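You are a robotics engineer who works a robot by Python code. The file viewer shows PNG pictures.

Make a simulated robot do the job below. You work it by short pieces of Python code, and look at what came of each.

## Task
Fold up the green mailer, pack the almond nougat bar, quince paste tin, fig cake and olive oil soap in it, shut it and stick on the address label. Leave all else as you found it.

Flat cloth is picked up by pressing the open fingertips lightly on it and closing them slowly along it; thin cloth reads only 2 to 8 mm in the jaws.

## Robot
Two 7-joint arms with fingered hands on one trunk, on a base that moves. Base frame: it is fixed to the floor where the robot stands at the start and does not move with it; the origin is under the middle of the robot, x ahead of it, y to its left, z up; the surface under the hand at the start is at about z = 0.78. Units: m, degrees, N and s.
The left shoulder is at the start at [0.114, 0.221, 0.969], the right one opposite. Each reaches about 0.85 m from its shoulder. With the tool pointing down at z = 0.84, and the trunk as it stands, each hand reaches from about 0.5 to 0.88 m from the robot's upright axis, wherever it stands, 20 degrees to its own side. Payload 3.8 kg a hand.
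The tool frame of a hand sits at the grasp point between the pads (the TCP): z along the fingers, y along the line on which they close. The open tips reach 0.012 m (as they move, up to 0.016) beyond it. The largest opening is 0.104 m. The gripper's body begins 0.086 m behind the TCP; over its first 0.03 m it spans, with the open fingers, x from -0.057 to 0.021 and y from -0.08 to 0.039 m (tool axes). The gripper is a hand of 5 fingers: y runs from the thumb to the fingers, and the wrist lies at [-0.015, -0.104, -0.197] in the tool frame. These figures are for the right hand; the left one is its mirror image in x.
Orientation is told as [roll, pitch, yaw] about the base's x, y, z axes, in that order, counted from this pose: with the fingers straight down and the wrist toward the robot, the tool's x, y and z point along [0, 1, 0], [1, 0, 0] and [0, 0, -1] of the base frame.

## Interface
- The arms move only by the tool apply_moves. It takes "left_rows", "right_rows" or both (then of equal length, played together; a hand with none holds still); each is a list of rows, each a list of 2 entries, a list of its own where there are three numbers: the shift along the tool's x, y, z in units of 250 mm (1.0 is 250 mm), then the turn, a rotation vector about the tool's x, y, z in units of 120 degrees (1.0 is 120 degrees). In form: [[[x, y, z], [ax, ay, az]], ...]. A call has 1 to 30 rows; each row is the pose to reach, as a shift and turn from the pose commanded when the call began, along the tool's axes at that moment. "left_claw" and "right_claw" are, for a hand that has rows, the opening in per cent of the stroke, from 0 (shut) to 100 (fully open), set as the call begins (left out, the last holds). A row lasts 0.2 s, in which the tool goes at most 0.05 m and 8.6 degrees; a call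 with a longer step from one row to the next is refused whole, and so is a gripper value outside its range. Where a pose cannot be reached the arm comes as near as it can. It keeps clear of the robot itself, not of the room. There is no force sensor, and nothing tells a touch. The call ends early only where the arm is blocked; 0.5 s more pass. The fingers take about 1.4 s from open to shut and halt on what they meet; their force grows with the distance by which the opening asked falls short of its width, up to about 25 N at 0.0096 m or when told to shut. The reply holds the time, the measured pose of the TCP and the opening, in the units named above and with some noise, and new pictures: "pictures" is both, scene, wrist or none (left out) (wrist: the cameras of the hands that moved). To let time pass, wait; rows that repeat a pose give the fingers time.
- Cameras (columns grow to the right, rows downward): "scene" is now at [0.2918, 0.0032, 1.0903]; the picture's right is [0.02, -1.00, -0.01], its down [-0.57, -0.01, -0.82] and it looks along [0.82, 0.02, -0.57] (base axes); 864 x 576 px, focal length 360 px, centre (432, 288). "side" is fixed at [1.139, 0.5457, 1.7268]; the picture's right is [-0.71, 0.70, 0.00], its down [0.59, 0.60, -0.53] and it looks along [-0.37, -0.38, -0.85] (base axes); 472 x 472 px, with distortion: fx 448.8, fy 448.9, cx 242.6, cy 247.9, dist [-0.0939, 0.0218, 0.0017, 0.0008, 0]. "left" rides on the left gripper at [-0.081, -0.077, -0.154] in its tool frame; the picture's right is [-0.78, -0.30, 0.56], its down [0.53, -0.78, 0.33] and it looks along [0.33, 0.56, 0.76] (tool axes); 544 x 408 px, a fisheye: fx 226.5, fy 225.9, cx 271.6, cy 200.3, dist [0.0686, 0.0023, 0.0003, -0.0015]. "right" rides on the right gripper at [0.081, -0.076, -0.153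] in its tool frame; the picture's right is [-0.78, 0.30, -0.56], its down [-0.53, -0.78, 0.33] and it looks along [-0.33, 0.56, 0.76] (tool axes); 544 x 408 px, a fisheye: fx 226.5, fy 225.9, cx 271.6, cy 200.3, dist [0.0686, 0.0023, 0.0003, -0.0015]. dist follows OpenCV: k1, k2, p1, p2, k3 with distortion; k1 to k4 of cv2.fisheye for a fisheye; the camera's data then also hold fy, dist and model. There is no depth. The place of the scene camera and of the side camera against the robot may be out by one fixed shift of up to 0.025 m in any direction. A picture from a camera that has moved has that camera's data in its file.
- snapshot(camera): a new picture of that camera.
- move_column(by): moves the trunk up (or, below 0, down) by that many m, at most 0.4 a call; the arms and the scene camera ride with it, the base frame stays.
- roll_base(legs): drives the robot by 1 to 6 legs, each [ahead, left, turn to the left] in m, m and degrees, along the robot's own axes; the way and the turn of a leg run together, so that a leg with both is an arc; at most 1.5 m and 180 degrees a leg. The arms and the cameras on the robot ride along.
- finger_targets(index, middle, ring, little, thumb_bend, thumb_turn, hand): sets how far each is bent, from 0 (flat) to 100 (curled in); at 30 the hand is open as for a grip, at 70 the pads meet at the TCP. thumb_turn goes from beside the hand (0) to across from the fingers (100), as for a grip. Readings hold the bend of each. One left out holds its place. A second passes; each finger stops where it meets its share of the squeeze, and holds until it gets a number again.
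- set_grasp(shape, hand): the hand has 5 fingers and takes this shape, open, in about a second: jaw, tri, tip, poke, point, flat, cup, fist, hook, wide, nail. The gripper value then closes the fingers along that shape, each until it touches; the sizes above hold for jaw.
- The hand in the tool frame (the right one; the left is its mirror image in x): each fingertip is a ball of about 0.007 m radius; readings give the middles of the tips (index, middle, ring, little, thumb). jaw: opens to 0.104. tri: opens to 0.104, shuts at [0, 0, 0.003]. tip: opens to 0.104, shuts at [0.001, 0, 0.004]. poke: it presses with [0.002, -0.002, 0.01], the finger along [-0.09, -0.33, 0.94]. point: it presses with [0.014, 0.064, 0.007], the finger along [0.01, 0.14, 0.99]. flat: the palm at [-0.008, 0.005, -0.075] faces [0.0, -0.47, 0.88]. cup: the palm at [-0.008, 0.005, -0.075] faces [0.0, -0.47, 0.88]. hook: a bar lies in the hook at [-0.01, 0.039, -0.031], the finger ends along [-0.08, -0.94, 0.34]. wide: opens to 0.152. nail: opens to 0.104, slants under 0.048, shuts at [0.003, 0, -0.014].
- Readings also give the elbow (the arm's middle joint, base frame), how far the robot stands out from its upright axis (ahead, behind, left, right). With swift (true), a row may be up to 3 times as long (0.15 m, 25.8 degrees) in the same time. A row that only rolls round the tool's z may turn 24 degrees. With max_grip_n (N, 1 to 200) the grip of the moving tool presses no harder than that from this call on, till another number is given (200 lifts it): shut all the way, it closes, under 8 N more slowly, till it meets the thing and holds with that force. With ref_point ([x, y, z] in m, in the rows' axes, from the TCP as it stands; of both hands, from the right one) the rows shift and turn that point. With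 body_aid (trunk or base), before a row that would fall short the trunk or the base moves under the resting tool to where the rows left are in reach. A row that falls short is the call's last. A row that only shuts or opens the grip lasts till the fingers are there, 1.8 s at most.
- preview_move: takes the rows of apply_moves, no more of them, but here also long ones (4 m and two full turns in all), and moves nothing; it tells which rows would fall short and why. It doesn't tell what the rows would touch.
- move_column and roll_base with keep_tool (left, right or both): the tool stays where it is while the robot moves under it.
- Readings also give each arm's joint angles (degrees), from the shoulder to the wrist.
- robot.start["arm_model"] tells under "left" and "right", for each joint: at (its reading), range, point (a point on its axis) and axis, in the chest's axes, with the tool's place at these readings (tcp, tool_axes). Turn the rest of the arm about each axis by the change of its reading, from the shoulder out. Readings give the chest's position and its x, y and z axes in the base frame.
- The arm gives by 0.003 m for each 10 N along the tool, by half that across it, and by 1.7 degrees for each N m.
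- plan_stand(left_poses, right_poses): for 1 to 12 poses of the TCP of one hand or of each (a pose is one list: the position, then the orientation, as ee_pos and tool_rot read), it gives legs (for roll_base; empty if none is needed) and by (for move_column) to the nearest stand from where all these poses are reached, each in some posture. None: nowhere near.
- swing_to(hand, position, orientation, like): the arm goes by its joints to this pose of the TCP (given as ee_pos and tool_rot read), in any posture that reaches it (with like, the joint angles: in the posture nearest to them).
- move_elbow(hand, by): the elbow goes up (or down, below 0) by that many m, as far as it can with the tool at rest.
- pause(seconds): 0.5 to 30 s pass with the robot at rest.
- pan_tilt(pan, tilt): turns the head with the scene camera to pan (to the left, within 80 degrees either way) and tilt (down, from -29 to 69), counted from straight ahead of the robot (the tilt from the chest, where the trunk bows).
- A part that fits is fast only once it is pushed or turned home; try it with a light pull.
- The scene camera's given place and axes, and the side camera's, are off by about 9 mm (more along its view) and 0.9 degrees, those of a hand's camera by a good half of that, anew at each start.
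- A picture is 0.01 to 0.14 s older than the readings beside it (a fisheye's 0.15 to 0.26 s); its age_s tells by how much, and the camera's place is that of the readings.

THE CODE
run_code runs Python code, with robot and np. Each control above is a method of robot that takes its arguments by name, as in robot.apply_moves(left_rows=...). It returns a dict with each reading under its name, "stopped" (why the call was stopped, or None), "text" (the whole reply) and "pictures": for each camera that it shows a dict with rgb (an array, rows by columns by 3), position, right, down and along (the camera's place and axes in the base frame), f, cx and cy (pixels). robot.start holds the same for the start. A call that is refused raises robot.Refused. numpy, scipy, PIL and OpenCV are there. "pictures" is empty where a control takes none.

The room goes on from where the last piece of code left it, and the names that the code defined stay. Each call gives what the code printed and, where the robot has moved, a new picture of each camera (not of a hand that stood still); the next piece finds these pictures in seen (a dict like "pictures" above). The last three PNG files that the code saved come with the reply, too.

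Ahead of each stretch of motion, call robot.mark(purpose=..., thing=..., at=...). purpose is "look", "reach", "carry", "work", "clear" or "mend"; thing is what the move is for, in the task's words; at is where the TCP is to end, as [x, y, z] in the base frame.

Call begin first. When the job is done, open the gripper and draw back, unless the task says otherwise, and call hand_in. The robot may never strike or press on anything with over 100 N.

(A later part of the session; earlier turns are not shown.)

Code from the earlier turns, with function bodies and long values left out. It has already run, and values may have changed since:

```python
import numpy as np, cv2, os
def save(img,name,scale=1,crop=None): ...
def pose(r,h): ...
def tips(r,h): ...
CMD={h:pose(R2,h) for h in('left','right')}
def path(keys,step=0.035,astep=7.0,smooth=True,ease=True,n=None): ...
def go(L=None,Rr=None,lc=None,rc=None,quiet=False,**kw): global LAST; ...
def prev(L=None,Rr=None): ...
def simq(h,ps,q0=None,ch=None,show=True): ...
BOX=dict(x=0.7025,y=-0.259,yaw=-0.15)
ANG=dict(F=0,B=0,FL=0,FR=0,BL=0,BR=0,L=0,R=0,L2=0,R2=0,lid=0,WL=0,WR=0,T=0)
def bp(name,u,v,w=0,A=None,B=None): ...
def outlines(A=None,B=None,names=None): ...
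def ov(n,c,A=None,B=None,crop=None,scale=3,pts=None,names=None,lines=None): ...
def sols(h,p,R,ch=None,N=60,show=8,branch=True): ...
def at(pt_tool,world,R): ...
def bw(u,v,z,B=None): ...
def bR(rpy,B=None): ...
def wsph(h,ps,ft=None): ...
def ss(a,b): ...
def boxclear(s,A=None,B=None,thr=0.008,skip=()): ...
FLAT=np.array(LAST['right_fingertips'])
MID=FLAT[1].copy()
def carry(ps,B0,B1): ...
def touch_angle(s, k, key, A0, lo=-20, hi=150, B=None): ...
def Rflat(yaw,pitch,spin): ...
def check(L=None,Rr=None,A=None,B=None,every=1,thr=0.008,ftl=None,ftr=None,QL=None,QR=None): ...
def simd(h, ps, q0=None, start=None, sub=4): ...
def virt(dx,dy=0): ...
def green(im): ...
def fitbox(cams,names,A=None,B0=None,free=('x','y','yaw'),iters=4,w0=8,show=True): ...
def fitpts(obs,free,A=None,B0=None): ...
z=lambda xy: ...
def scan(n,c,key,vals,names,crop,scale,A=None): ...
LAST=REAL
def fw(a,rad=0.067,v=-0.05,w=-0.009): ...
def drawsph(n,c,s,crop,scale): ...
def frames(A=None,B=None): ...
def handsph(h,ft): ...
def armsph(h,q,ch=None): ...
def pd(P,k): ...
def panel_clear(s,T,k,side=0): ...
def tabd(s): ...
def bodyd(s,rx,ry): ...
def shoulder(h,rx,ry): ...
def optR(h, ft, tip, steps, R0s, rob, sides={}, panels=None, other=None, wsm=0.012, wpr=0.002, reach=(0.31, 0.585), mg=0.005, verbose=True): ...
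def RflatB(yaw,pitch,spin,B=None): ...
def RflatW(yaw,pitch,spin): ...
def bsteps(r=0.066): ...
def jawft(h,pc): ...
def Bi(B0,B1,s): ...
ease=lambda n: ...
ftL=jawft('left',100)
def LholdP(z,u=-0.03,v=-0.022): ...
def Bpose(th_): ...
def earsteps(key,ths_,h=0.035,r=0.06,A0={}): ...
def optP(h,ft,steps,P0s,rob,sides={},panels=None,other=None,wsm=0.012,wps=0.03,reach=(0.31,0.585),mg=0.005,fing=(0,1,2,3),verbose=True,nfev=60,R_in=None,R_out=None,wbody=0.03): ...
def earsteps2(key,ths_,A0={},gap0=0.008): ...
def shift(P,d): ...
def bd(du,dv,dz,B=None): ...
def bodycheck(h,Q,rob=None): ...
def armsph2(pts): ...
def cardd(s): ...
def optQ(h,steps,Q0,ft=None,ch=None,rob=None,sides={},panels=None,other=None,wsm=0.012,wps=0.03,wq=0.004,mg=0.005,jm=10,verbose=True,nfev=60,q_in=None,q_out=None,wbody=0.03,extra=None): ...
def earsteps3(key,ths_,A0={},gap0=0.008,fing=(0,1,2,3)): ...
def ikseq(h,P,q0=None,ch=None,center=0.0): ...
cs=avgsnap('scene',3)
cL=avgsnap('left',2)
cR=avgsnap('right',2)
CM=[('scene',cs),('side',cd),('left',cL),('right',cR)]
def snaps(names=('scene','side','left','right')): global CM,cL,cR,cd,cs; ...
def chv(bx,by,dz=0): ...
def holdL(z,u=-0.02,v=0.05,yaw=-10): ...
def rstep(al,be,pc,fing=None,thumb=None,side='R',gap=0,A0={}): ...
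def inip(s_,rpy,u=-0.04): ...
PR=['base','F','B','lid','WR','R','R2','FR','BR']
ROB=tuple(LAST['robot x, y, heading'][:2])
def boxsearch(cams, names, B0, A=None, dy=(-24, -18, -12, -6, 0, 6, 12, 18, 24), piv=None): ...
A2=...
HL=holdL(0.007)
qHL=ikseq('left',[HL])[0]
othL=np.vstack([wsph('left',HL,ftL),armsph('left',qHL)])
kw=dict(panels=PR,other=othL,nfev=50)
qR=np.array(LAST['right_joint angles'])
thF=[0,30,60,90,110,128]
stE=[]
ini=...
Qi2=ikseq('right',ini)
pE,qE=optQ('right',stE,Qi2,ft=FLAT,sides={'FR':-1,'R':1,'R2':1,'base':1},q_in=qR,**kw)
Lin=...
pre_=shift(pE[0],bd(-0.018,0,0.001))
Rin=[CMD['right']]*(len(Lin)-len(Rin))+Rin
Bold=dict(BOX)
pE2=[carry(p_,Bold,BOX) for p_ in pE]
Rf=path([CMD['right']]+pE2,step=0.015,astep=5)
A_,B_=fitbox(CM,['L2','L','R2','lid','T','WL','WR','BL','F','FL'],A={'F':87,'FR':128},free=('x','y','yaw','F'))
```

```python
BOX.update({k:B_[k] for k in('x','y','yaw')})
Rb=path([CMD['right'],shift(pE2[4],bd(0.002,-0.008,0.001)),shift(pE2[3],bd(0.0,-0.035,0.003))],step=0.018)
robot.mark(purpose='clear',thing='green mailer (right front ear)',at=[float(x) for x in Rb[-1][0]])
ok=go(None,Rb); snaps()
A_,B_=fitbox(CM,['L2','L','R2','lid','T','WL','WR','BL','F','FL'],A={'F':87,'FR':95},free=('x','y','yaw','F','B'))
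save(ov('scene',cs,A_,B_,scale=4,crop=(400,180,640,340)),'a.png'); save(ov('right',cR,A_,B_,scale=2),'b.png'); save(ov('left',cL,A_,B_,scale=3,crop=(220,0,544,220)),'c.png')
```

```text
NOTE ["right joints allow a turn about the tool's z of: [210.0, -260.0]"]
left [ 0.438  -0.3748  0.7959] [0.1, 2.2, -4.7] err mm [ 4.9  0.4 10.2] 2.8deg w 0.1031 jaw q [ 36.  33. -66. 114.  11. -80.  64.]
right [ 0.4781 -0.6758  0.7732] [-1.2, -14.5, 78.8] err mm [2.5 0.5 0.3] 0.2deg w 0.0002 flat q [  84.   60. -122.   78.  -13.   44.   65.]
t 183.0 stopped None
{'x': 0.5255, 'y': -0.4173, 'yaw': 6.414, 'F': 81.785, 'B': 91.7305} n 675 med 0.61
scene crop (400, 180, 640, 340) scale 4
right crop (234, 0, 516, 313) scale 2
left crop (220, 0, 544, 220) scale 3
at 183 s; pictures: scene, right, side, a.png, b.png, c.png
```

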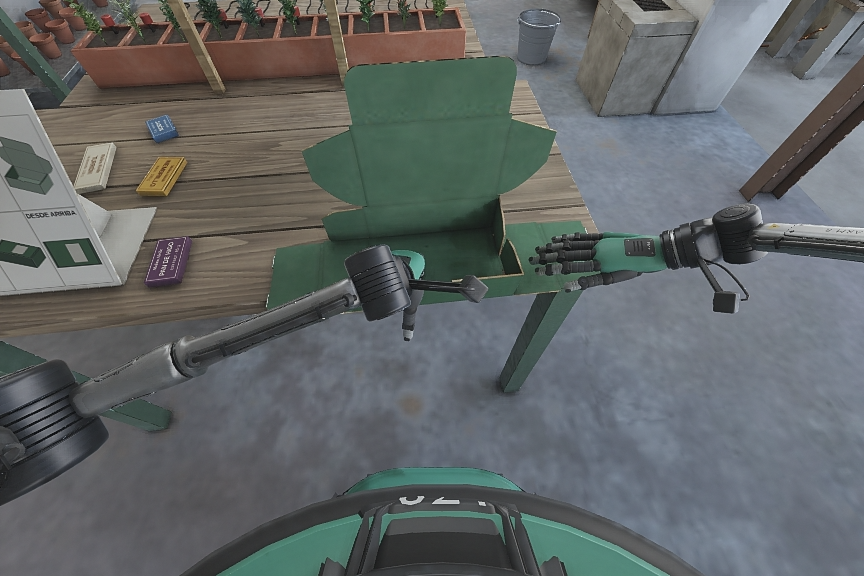

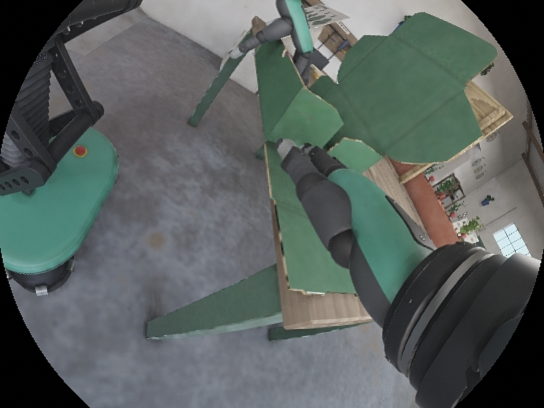

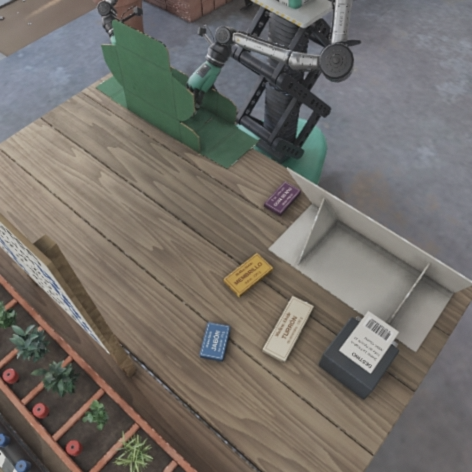

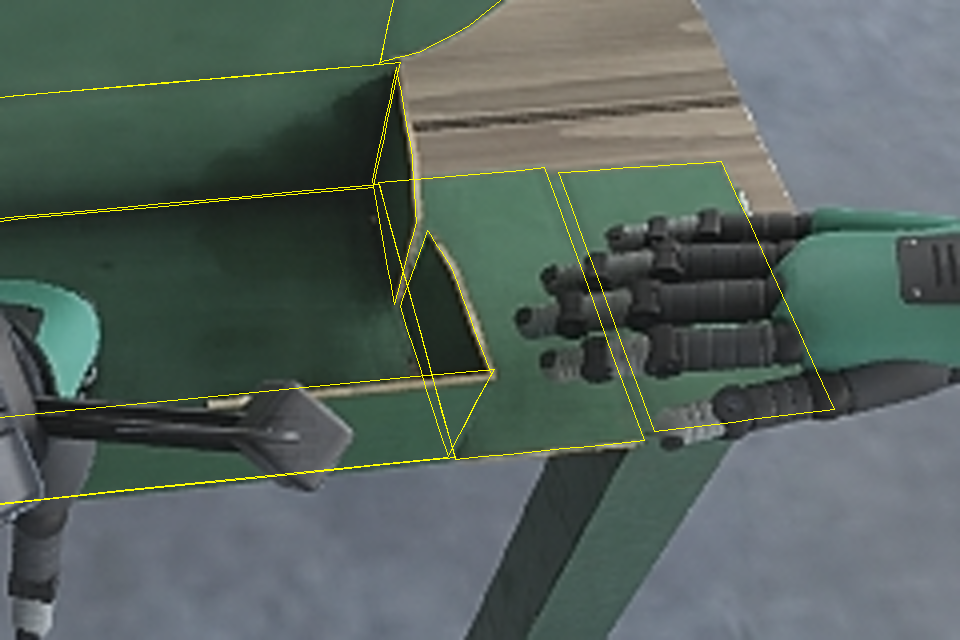

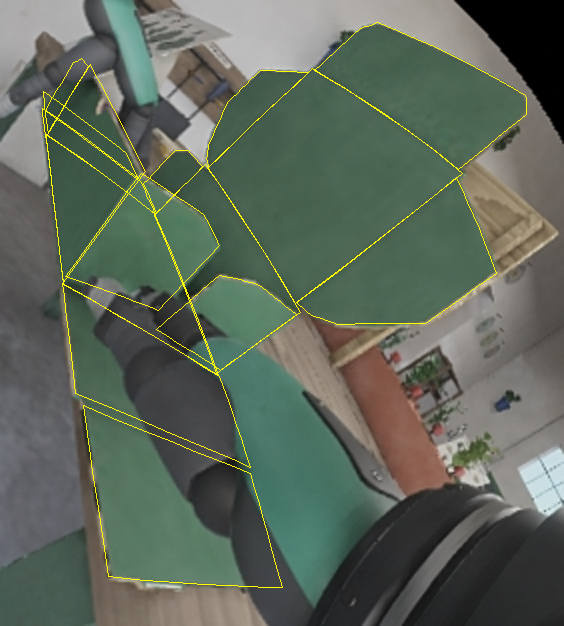

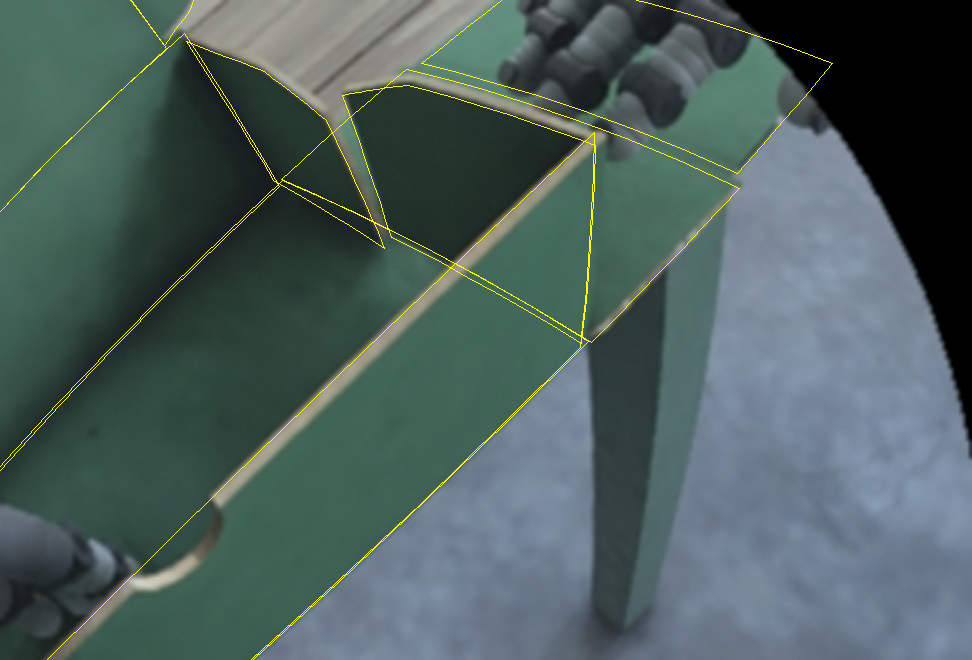

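```python
BOX.update({k:B_[k] for k in('x','y','yaw')}); ANG.update(F=82,FR=95,B=91.5)
ys=np.linspace(-0.74,0.1,30); edge=np.c_[0.4726-np.tan(np.radians(5.2))*(ys+0.30),ys,np.full(30,0.7805)]
L_=outlines(None,None,['R','R2','base'])+[edge,edge-[0,0,0.04]]
save(ov('scene',cs,lines=L_,scale=3,crop=(150,220,640,360)),'a.png'); save(ov('right',cR,lines=L_,scale=3,crop=(180,0,420,360)),'b.png')
othL=np.vstack([wsph('left',pose(LAST,'left'),ftL),armsph('left',np.array(LAST['left_joint angles']))]); kw=dict(panels=PR,other=othL,nfev=50)
stL=[dict(A={'R':a_},con=[dict(panel='R',reg=(-0.069,0.04,-0.1235-0.058,-0.1235-0.072),fing=(0,1,2,3),gap=0.012 if i_==0 else 0)]) for i_,a_ in enumerate([0,0,20,45,70,91])]
for s_ in stL[3:]: s_['con'][0]['reg']=(-0.05,0.04,-0.1235-0.058,-0.1235-0.072)
ini=[at(FLAT[1],bp('R',u_,-0.188,-0.0085-s_['con'][0]['gap'],s_['A']),bR([0,p_,y_])) for s_,p_,y_,u_ in zip(stL,[-42,-42,-40,-36,-32,-26],[35,35,40,48,55,62],[-.068,-.068,-.065,-.05,-.045,-.04])]
Qi3=ikseq('right',ini); print(np.round(Qi3))
pLf,qLf=optQ('right',stL,Qi3,ft=FLAT,sides={'R':-1,'R2':-1},**kw)
```

```text
scene crop (150, 220, 640, 360) scale 3
right crop (180, 0, 420, 360) scale 3
[[  29.   58.  -87.   76.   49.   47.    5.]
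 [  29.   60.  -87.   79.   49.   46.    4.]
 [  35.   65.  -89.   83.   42.   43.   12.]
 [  47.   68.  -95.   85.   27.   39.   28.]
 [  58.   69. -101.   88.   13.   37.   41.]
 [  70.   67. -108.   89.   -2.   36.   57.]]
   0 [ 0.422 -0.644  0.677] [ -1. -42.  44.] q [ 30.  58. -87.  76.  47.  47.   5.] mid [-0.069 -0.181] {}
   1 [ 0.423 -0.645  0.689] [ -1. -42.  45.] q [ 31.  60. -88.  77.  45.  47.   8.] mid [-0.069 -0.181] {}
   2 [ 0.435 -0.656  0.713] [ -5. -39.  54.] q [ 38.  64. -91.  81.  37.  43.  13.] mid [-0.063 -0.181] {}
   3 [ 0.454 -0.656  0.74 ] [ -8. -35.  63.] q [ 48.  66. -95.  83.  23.  40.  24.] mid [-0.05  -0.181] {}
   4 [ 0.46  -0.646  0.765] [ -7. -31.  69.] q [  59.   67. -101.   86.   10.   38.   38.] mid [-0.046 -0.184] {}
   5 [ 0.465 -0.628  0.783] [ -5. -28.  70.] q [  66.   67. -105.   89.    2.   35.   48.] mid [-0.039 -0.191] {}
  cost 10.0 turn 30
at 183 s; pictures: a.png, b.png
```

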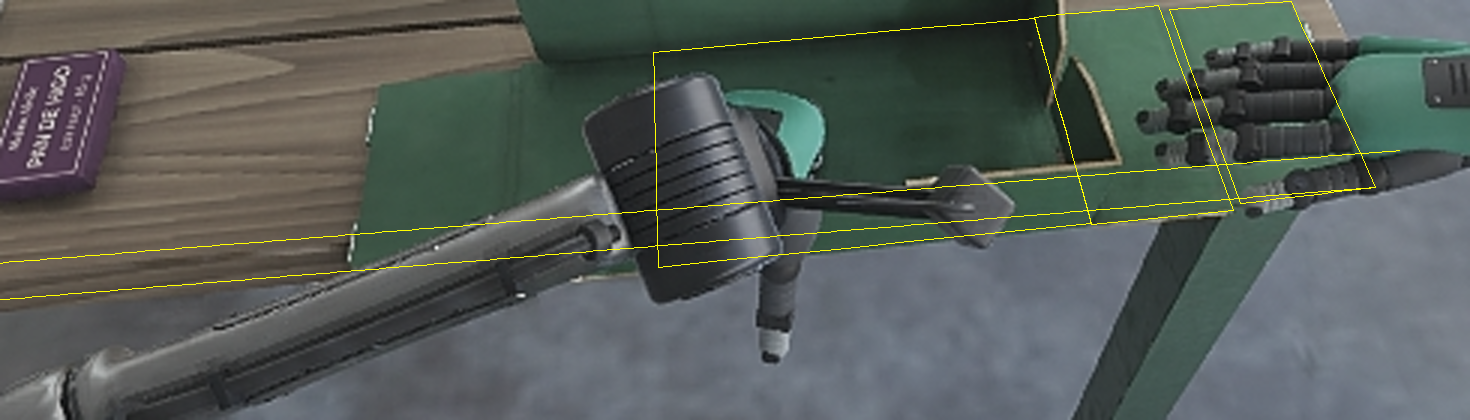

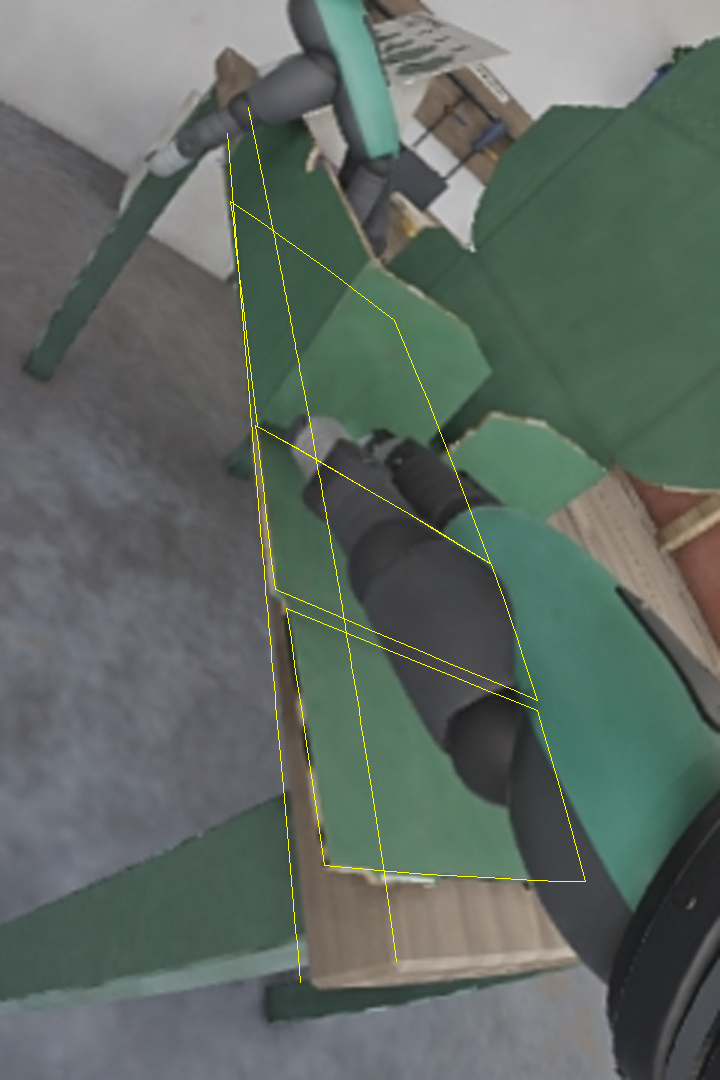

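```python
k1=at(MID,[0.445,-0.60,0.818],[-1,-24,60]); k2=at(MID,[0.428,-0.603,0.785],[-1,-33,50]); k3=at(MID,[0.445,-0.605,0.757],[-1,-41,45])
Rin=path([CMD['right'],k1,k2,k3,pLf[0]],step=0.02,astep=6); Rf=path(pLf,step=0.012,astep=5)
qLn=[np.array(LAST['left_joint angles'])]
Q=simq('right',Rin+Rf); print(len(Rin),len(Rf))
def chkR(P,Q,A=None,ft=FLAT,thr=0.006,h='right',oth=None,B=None):
    for i,(p_,q_) in enumerate(zip(P,Q)):
        f_=ft(i) if callable(ft) else ft; s=np.vstack([wsph(h,p_,f_),armsph(h,q_)]); a=A(i) if callable(A) else A; b=B(i) if callable(B) else B; m=boxclear(s,a,b,thr); t=tabd(s).min(); bb=bodyd(s[s[:,4]<9],*ROB).min(); cc=cardd(s).min(); o=ss(s,oth)[0] if oth is not None else 1
        if m or t<thr or bb<0.02 or o<0.015 or cc<0.025: print(i,m,'tab %.0f body %.0f other %.0f card %.0f'%(t*1e3,bb*1e3,o*1e3,cc*1e3))
chkR(Rin,Q,oth=othL); _=prev(None,Rin+Rf)
```

```text
right worst 0.0002 0.0 min [  37.   58. -121.   76.  -12.   30.   -0.] max [  83.   78. -100.   99.   55.   51.   63.] end [  76.   65. -118.   89.   12.   36.   42.]
13 13
every row is in reach
right fingertips at the last pose, as now bent (base frame): [[0.476, -0.553, 0.849], [0.502, -0.551, 0.85], [0.518, -0.568, 0.852], [0.529, -0.6, 0.854], [0.433, -0.585, 0.848]]
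at 183 s; pictures: scene, side
```

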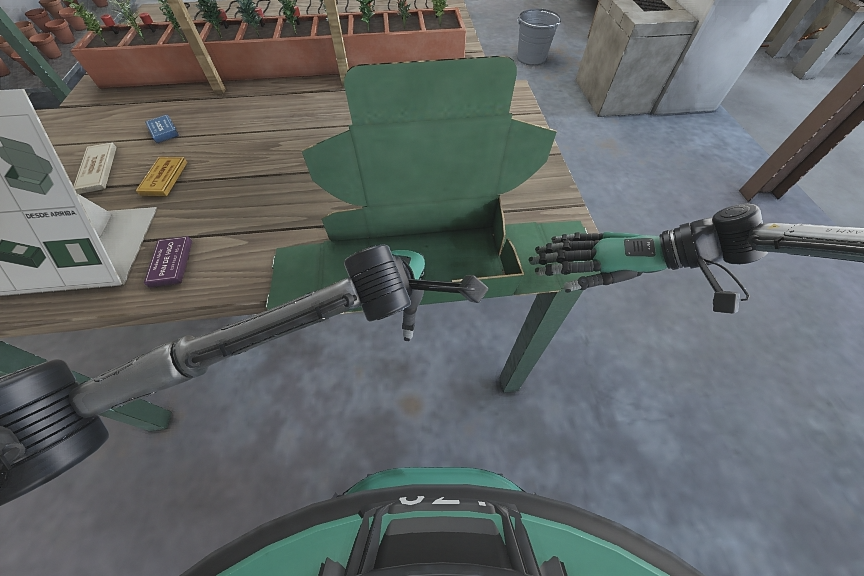

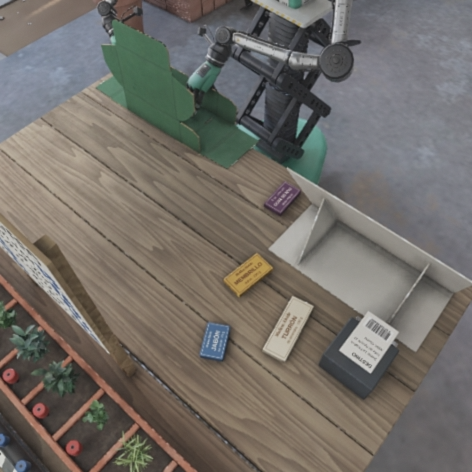

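```python
robot.mark(purpose='reach',thing='green mailer (right side wall)',at=[float(x) for x in Rin[-1][0]])
ok=go(None,Rin,quiet=True)
robot.mark(purpose='work',thing='green mailer (right side wall)',at=[float(x) for x in Rf[-1][0]])
if ok: ok=go(None,Rf[:9])
snaps()
A_,B_=fitbox(CM,['L2','L','R2','R','lid','T','WL','WR','BL','F','FL'],A={'R':62},free=('x','y','yaw','R','R2','B'),w0=12)
save(ov('scene',cs,A_,B_,scale=4,crop=(400,100,640,340)),'a.png'); save(ov('right',cR,A_,B_,scale=2.5),'b.png'); save(ov('left',cL,A_,B_,scale=3,crop=(220,0,544,220)),'c.png')
```

```text
NOTE ["right joints allow a turn about the tool's z of: [110.0, -220.0]"]
NOTE ["right joints allow a turn about the tool's z of: [90.0, -230.0]"]
left [ 0.4381 -0.3765  0.7967] [0.1, 2.1, -4.7] err mm [ 5.  -1.3 11. ] 2.9deg w 0.103 jaw q [ 36.  33. -66. 114.  11. -80.  64.]
right [ 0.4585 -0.6496  0.7569] [-7.4, -32.0, 66.9] err mm [ 0.1  0.3 -1.1] 0.2deg w 0.096 flat q [  65.   66. -112.   85.   23.   40.   28.]
t 188.5 stopped None
{'x': 0.5261, 'y': -0.4171, 'yaw': 6.245, 'R': 65.5181, 'R2': -0.2664, 'B': 91.9097} n 644 med 0.63
scene crop (400, 100, 640, 340) scale 4
right crop (172, 8, 454, 213) scale 2.5
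left crop (220, 0, 544, 220) scale 3
at 189 s; pictures: scene, right, side, a.png, b.png, c.png
```

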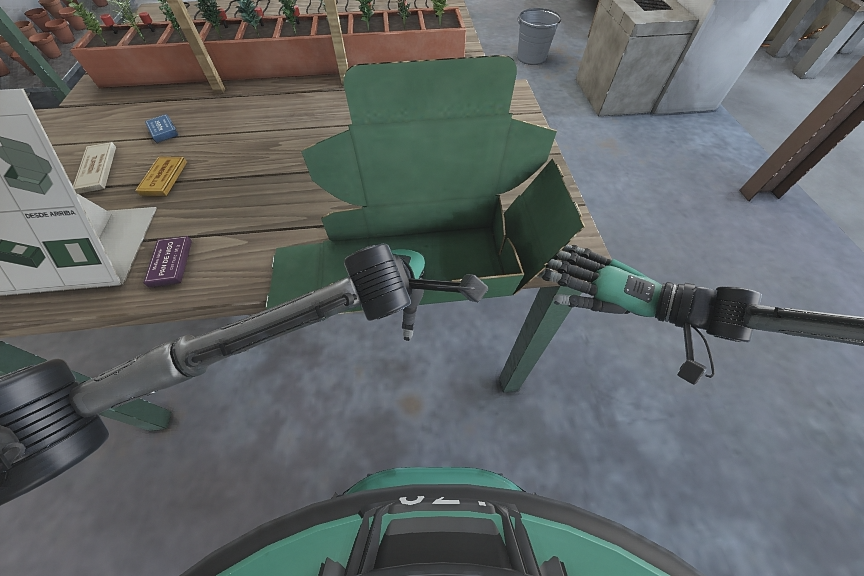

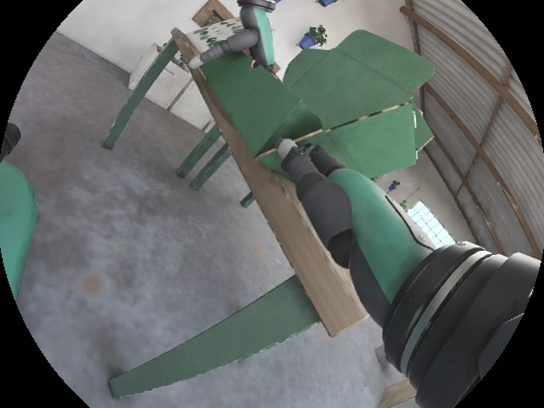

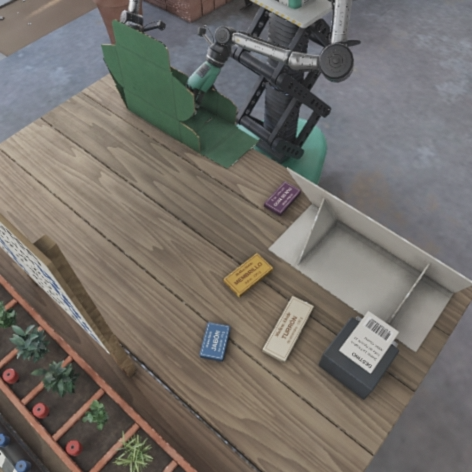

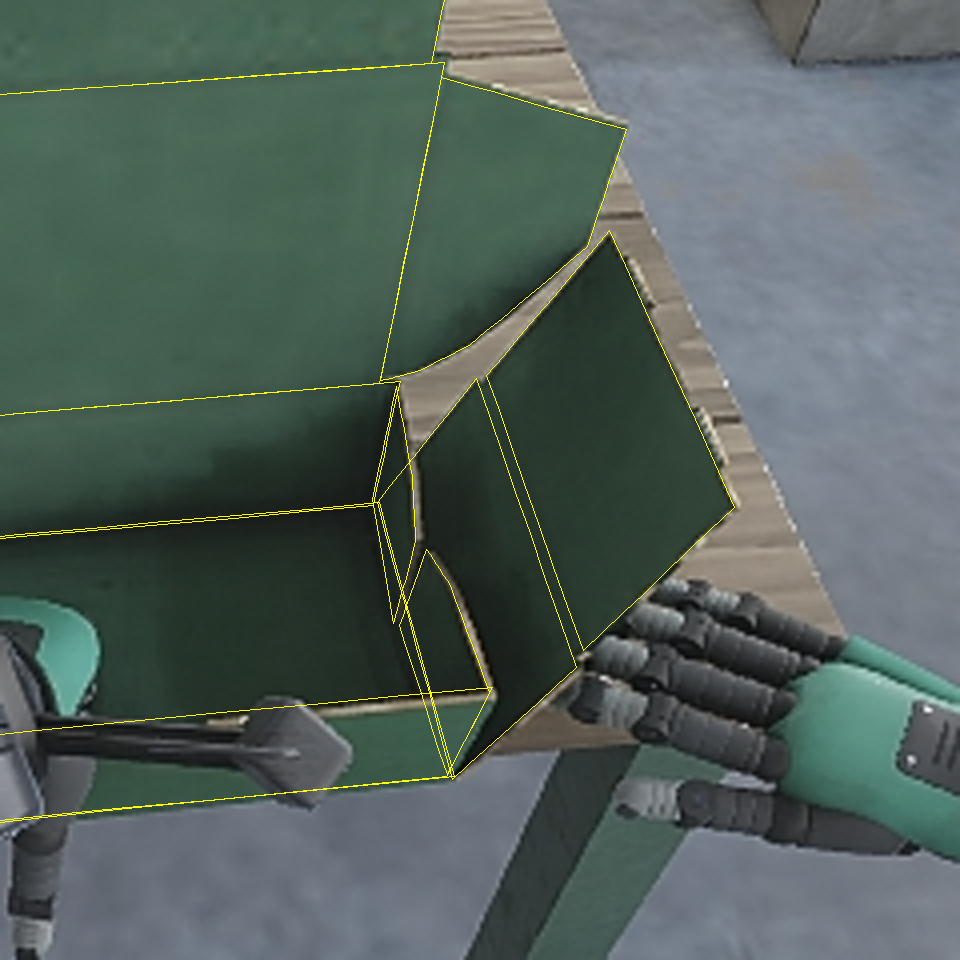

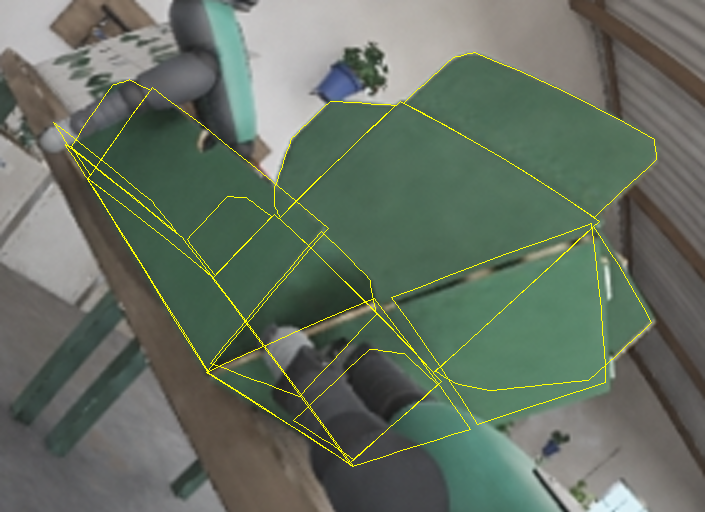

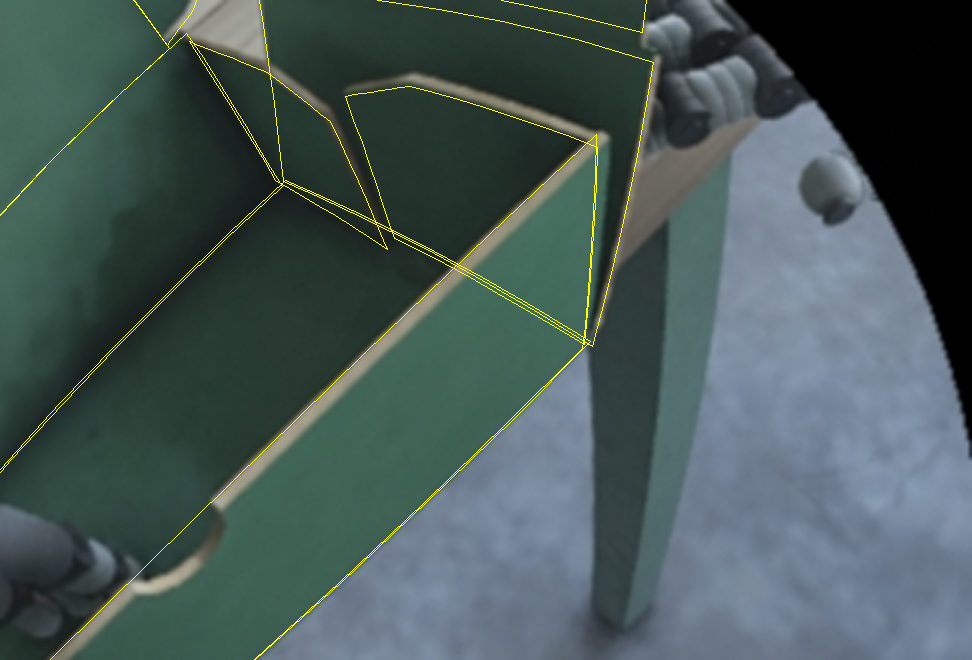

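```python
ok=go(None,Rf[9:]); snaps()
A_,B_=fitbox(CM,['L2','L','R2','R','lid','T','WL','WR','BL','F','FL'],A={'R':89},free=('x','y','yaw','R','R2','B'),w0=10)
save(ov('scene',cs,A_,B_,scale=4,crop=(400,100,640,340)),'a.png'); save(ov('right',cR,A_,B_,scale=2.5),'b.png'); save(ov('left',cL,A_,B_,scale=3,crop=(220,0,544,220)),'c.png')
```

```text
NOTE ["right joints allow a turn about the tool's z of: [40.0, -240.0]"]
left [ 0.4386 -0.3746  0.7973] [0.4, 2.2, -4.1] err mm [ 5.5  0.6 11.6] 2.9deg w 0.1027 jaw q [ 36.  33. -66. 114.  10. -81.  65.]
right [ 0.4643 -0.6333  0.7815] [-5.2, -28.4, 70.4] err mm [-0.4 -5.3 -1.5] 0.4deg w 0.096 flat q [  75.   66. -117.   89.   12.   36.   41.]
t 189.9 stopped None
{'x': 0.5235, 'y': -0.4131, 'yaw': 6.2815, 'R': 80.8122, 'R2': -30.8522, 'B': 92.0719} n 657 med 0.62
scene crop (400, 100, 640, 340) scale 4
right crop (182, 12, 467, 228) scale 2.5
left crop (220, 0, 544, 220) scale 3
at 190 s; pictures: scene, right, side, a.png, b.png, c.png
```

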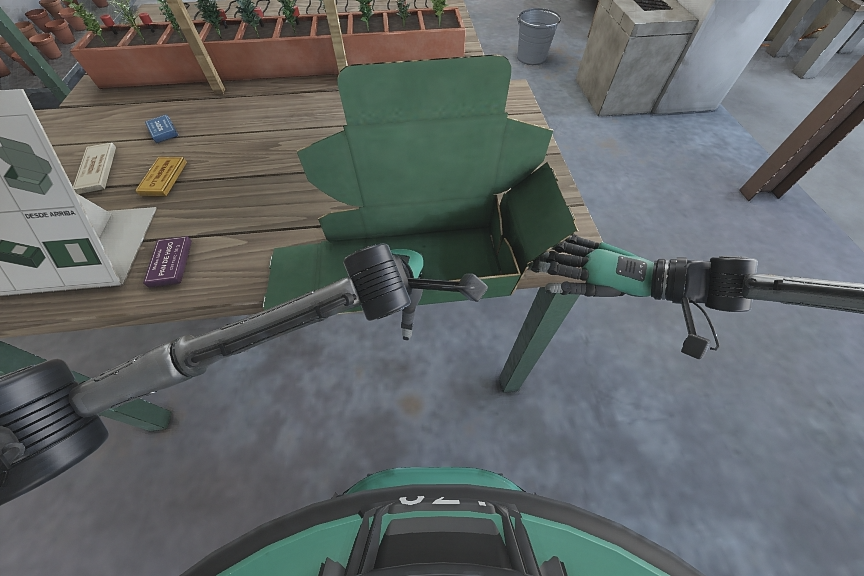

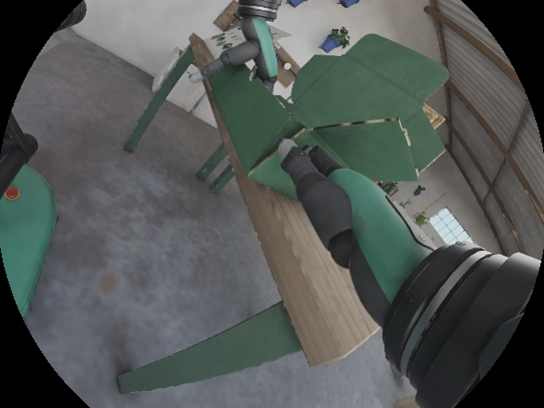

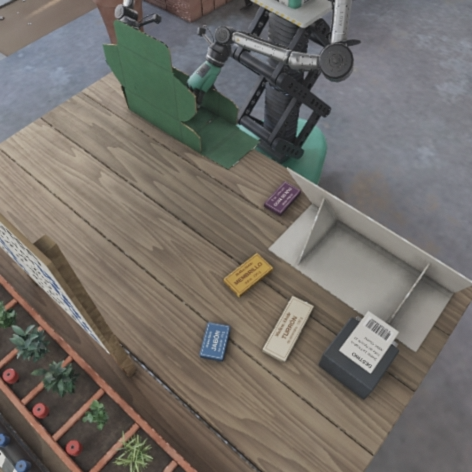

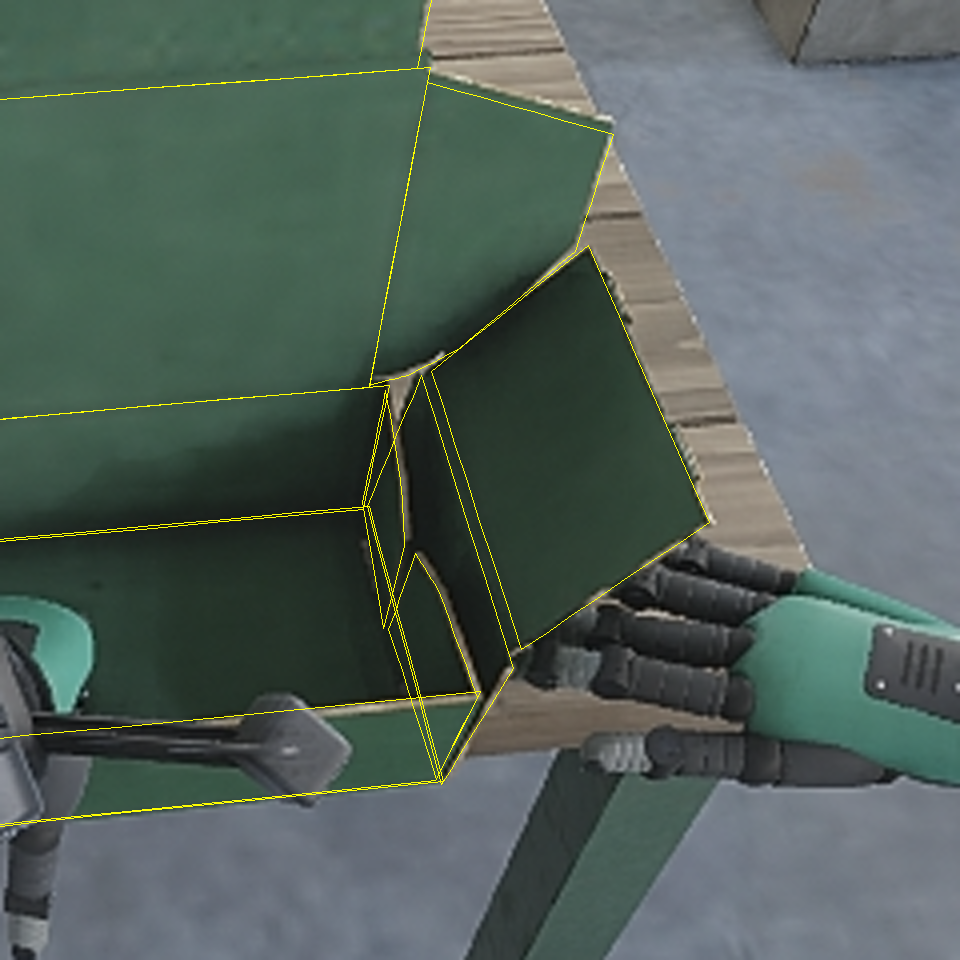

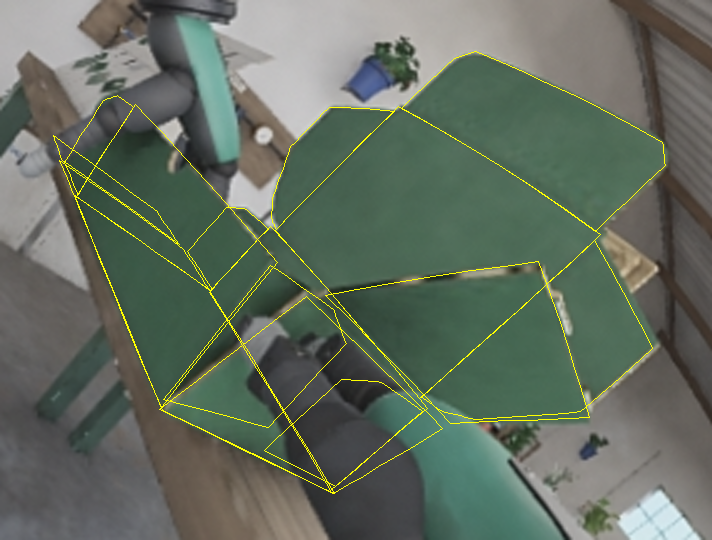

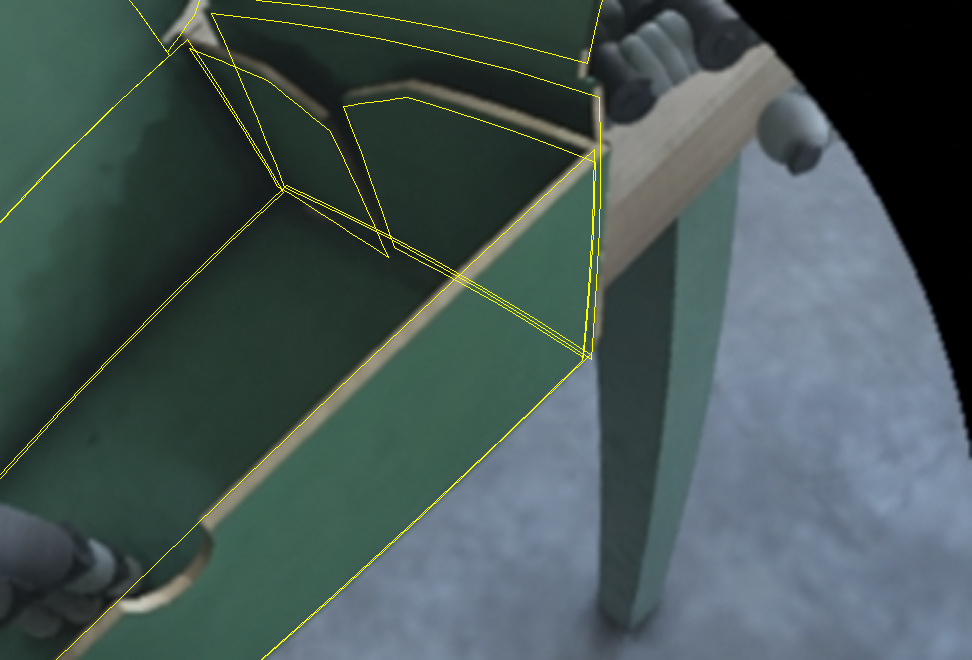

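```python
Rb=path([CMD['right'],Rf[9],shift(Rf[7],bd(-0.004,-0.010,0.0))],step=0.014)
robot.mark(purpose='mend',thing='green mailer (right side wall)',at=[float(x) for x in Rb[-1][0]])
ok=go(None,Rb); snaps()
A_,B_=fitbox(CM,['L2','L','R2','R','lid','T','WL','WR','BL','F','FL'],A={'R':54,'R2':-8},free=('x','y','yaw','R','R2','B'),w0=10)
save(ov('scene',cs,A_,B_,scale=4,crop=(400,100,640,340)),'a.png'); save(ov('right',cR,A_,B_,scale=2.5),'b.png'); save(ov('left',cL,A_,B_,scale=3,crop=(220,0,544,220)),'c.png')
```

```text
NOTE ["right joints allow a turn about the tool's z of: [100.0, -230.0]"]
left [ 0.4376 -0.3725  0.796 ] [0.5, 2.1, -4.0] err mm [ 4.5  2.7 10.3] 3.0deg w 0.1027 jaw q [ 36.  33. -66. 114.  10. -81.  65.]
right [ 0.4533 -0.6651  0.7462] [-7.9, -34.0, 64.8] err mm [ 0.2 -0.1 -1.2] 0.3deg w 0.0 flat q [  60.   66. -109.   82.   26.   43.   24.]
t 191.5 stopped None
{'x': 0.5208, 'y': -0.4145, 'yaw': 5.074, 'R': 49.2969, 'R2': -7.6641, 'B': 91.7851} n 654 med 0.63
scene crop (400, 100, 640, 340) scale 4
right crop (167, 4, 442, 202) scale 2.5
left crop (220, 0, 544, 220) scale 3
at 192 s; pictures: scene, right, side, a.png, b.png, c.png
```

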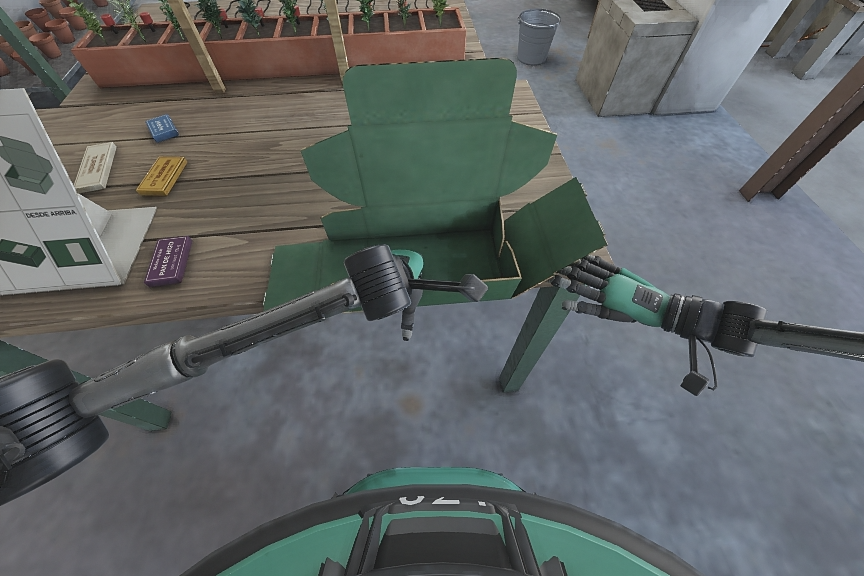

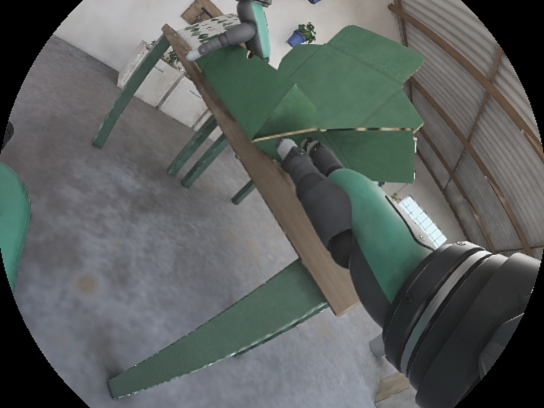

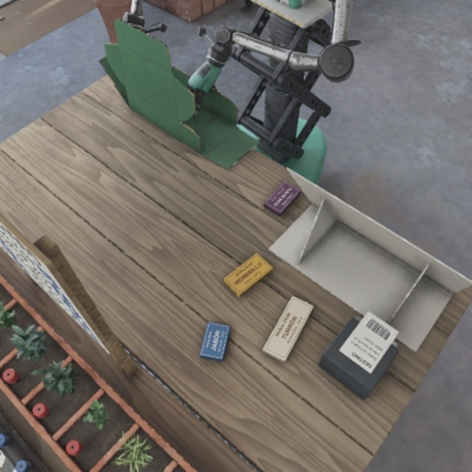

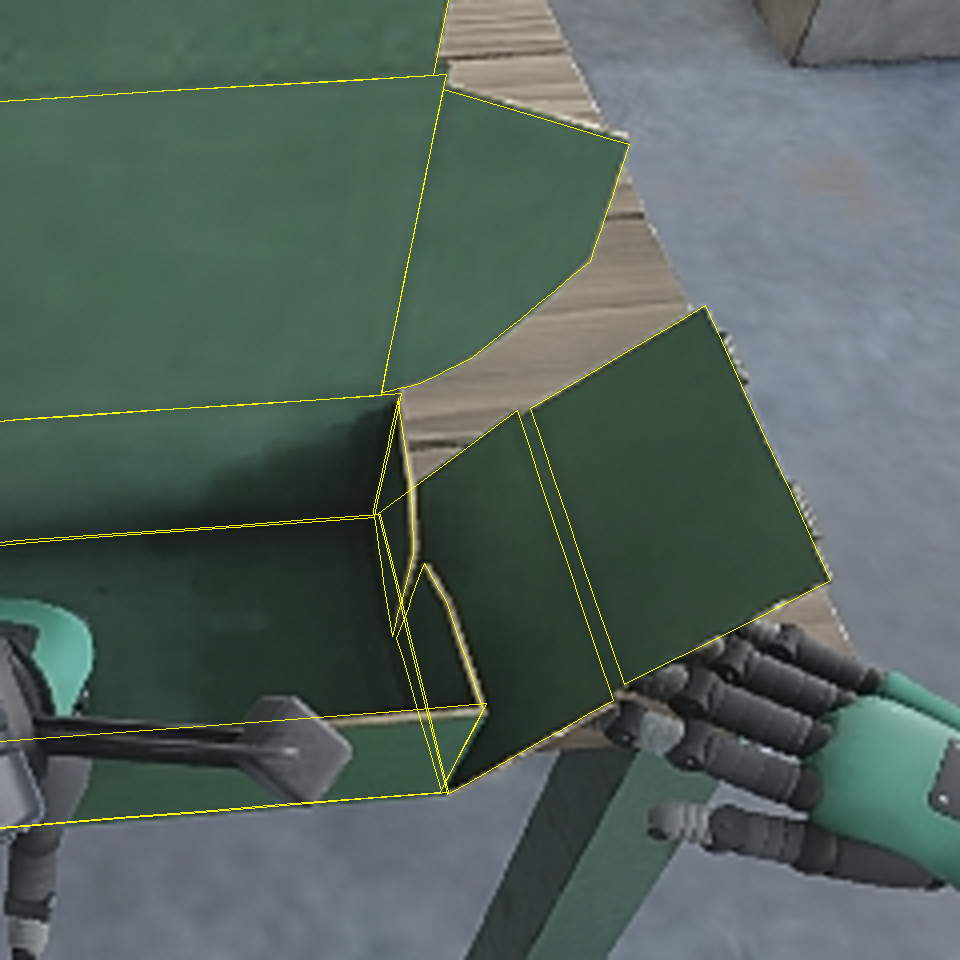

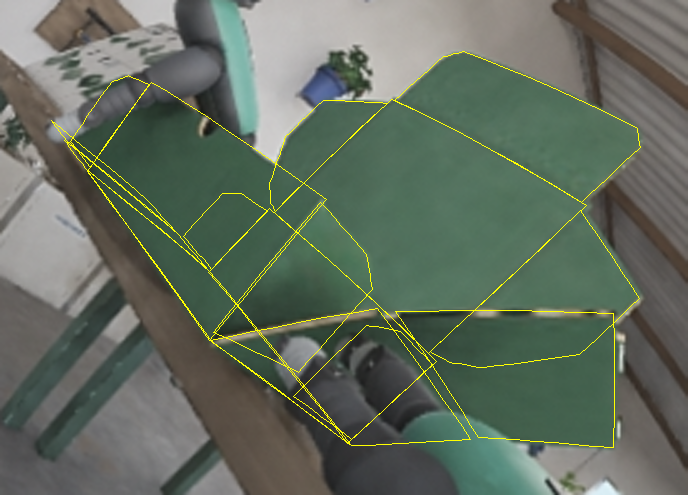

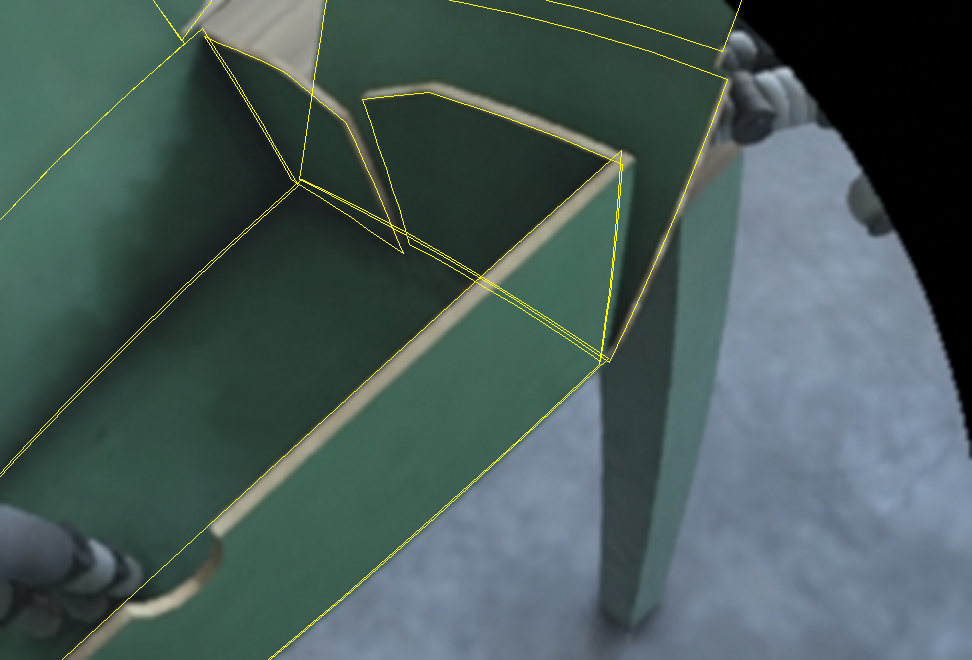

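```python
BOX.update({k:B_[k] for k in('x','y','yaw')}); ANG.update(R=49.3,R2=-7.7,B=91.8)
othL=np.vstack([wsph('left',pose(LAST,'left'),ftL),armsph('left',np.array(LAST['left_joint angles']))]); PR2=PR+['T']; kw=dict(panels=PR2,other=othL,nfev=50)
stB=[dict(A={'B':b_},con=[dict(panel='B',side=1,reg=(0.079+0.062,0.079+0.074,-0.06,-0.025),fing=(0,1,2),gap=0.015 if i_==0 else 0)]) for i_,b_ in enumerate([92,92,82,73])]
ini=[at(FLAT[1],bp('B',0.079+0.068,-0.04,0.0085+s_['con'][0]['gap'],s_['A']),bR([0,5,40])) for s_ in stB]
k1=at(MID,bw(-0.11,-0.195,0.05),[-6,-28,58]); k2=at(MID,bw(-0.115,-0.165,0.125),[-3,-14,50]); k3=at(MID,bw(-0.02,-0.10,0.125),[0,-3,46])
Qi=ikseq('right',[k1,k2,k3]+ini); print(np.round(Qi))
pB,qB=optQ('right',stB,Qi[3:],ft=FLAT,sides={'B':1,'lid':1,'base':1,'WR':1},q_in=Qi[2],**kw)
```

```text
[[  58.   83. -110.  103.   29.   31.   18.]
 [  24.  102.  -61.  133.  -35.    3.   96.]
 [ -40.  138.   10.  126.  -16.   -8.  121.]
 [ -63.  144.   36.  108.   70.  -17.   39.]
 [ -63.  144.   36.  106.   76.  -17.   33.]
 [ -63.  144.   37.  104.   81.  -16.   28.]
 [ -63.  144.   37.  103.   84.  -16.   25.]]
   0 [ 0.48  -0.515  0.847] [ 6.  5. 31.] q [-63. 144.  36. 111.  58. -20.  66.] mid [ 0.154 -0.06 ] {'lim': 5.7}
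   1 [ 0.494 -0.508  0.849] [ 9.  5. 31.] q [-64. 145.  37. 106.  71. -17.  56.] mid [ 0.153 -0.056] {'lim': 6.8}
   2 [ 0.508 -0.509  0.849] [ 8.  5. 32.] q [-65. 146.  38. 103.  77. -18.  49.] mid [ 0.153 -0.056] {'lim': 7.6, 'e2': 1.2}
   3 [ 0.522 -0.516  0.848] [ 4.  5. 34.] q [-66. 147.  39. 101.  77. -20.  44.] mid [ 0.153 -0.06 ] {'lid': 1.4, 'lim': 8.3, 'e2': 1.5}
  cost 121.0 turn 10
at 192 s; pictures: none, as the robot has not moved
```

```python
ini=[at(FLAT[1],bp('B',0.079+0.068,-0.04,0.0085+s_['con'][0]['gap'],s_['A']),bR([0,0,48])) for s_ in stB]
o_=sols('right',*ini[0],N=40,show=12)
k1=at(MID,bw(-0.11,-0.195,0.05),[-6,-28,62]); k2=at(MID,bw(-0.105,-0.15,0.12),[-3,-18,64]); k3=at(MID,bw(-0.01,-0.085,0.115),[0,-8,58])
Qi=ikseq('right',[k1,k2,k3]+ini); print(np.round(Qi))
```

```text
m 42 [ 76.  53. -95. 102.  75. -36.  -1.] elbow [ 0.24 -0.85  1.13]
   m 42 [ 55.  51. -70. 102.  68. -46.  -7.] elbow [ 0.22 -0.84  1.08]
   m 42 [ 75.  53. -95. 102.  75. -36.  -1.] elbow [ 0.24 -0.85  1.13]
   m 42 [ 28.  35. -33. 102.  54. -66. -20.] elbow [ 0.17 -0.79  0.98]
   m 42 [ 55.  51. -70. 102.  68. -47.  -7.] elbow [ 0.22 -0.84  1.08]
   m 42 [ 24.  28. -25. 102.  49. -72. -25.] elbow [ 0.16 -0.76  0.96]
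   m 42 [ 54.  51. -69. 102.  68. -47.  -7.] elbow [ 0.22 -0.84  1.08]
   m 42 [ 24.  29. -26. 102.  50. -72. -24.] elbow [ 0.16 -0.76  0.96]
   m 42 [ 45.  48. -57. 102.  64. -52. -10.] elbow [ 0.2  -0.83  1.05]
   m 34 [ 19.  15. -13. 102.  40. -81. -34.] elbow [ 0.15 -0.7   0.93]
   m 31 [ 18.  10. -10. 102.  36. -84. -37.] elbow [ 0.15 -0.68  0.93]
   m 21 [ 17.  -2.  -1. 102.  27. -89. -46.] elbow [ 0.14 -0.62  0.92]
[[  62.   82. -112.  100.   21.   34.   25.]
 [  77.   92. -109.  120.  -35.   24.   87.]
 [  88.   71. -110.  115.  -85.   24.  155.]
 [  43.   47.  -55.  102. -116.   54.  169.]
 [  45.   45.  -55.   98. -115.   54.  167.]
 [  46.   43.  -55.   96. -115.   55.  166.]
 [  47.   42.  -55.   93. -114.   55.  164.]]
at 192 s; pictures: none, as the robot has not moved
```

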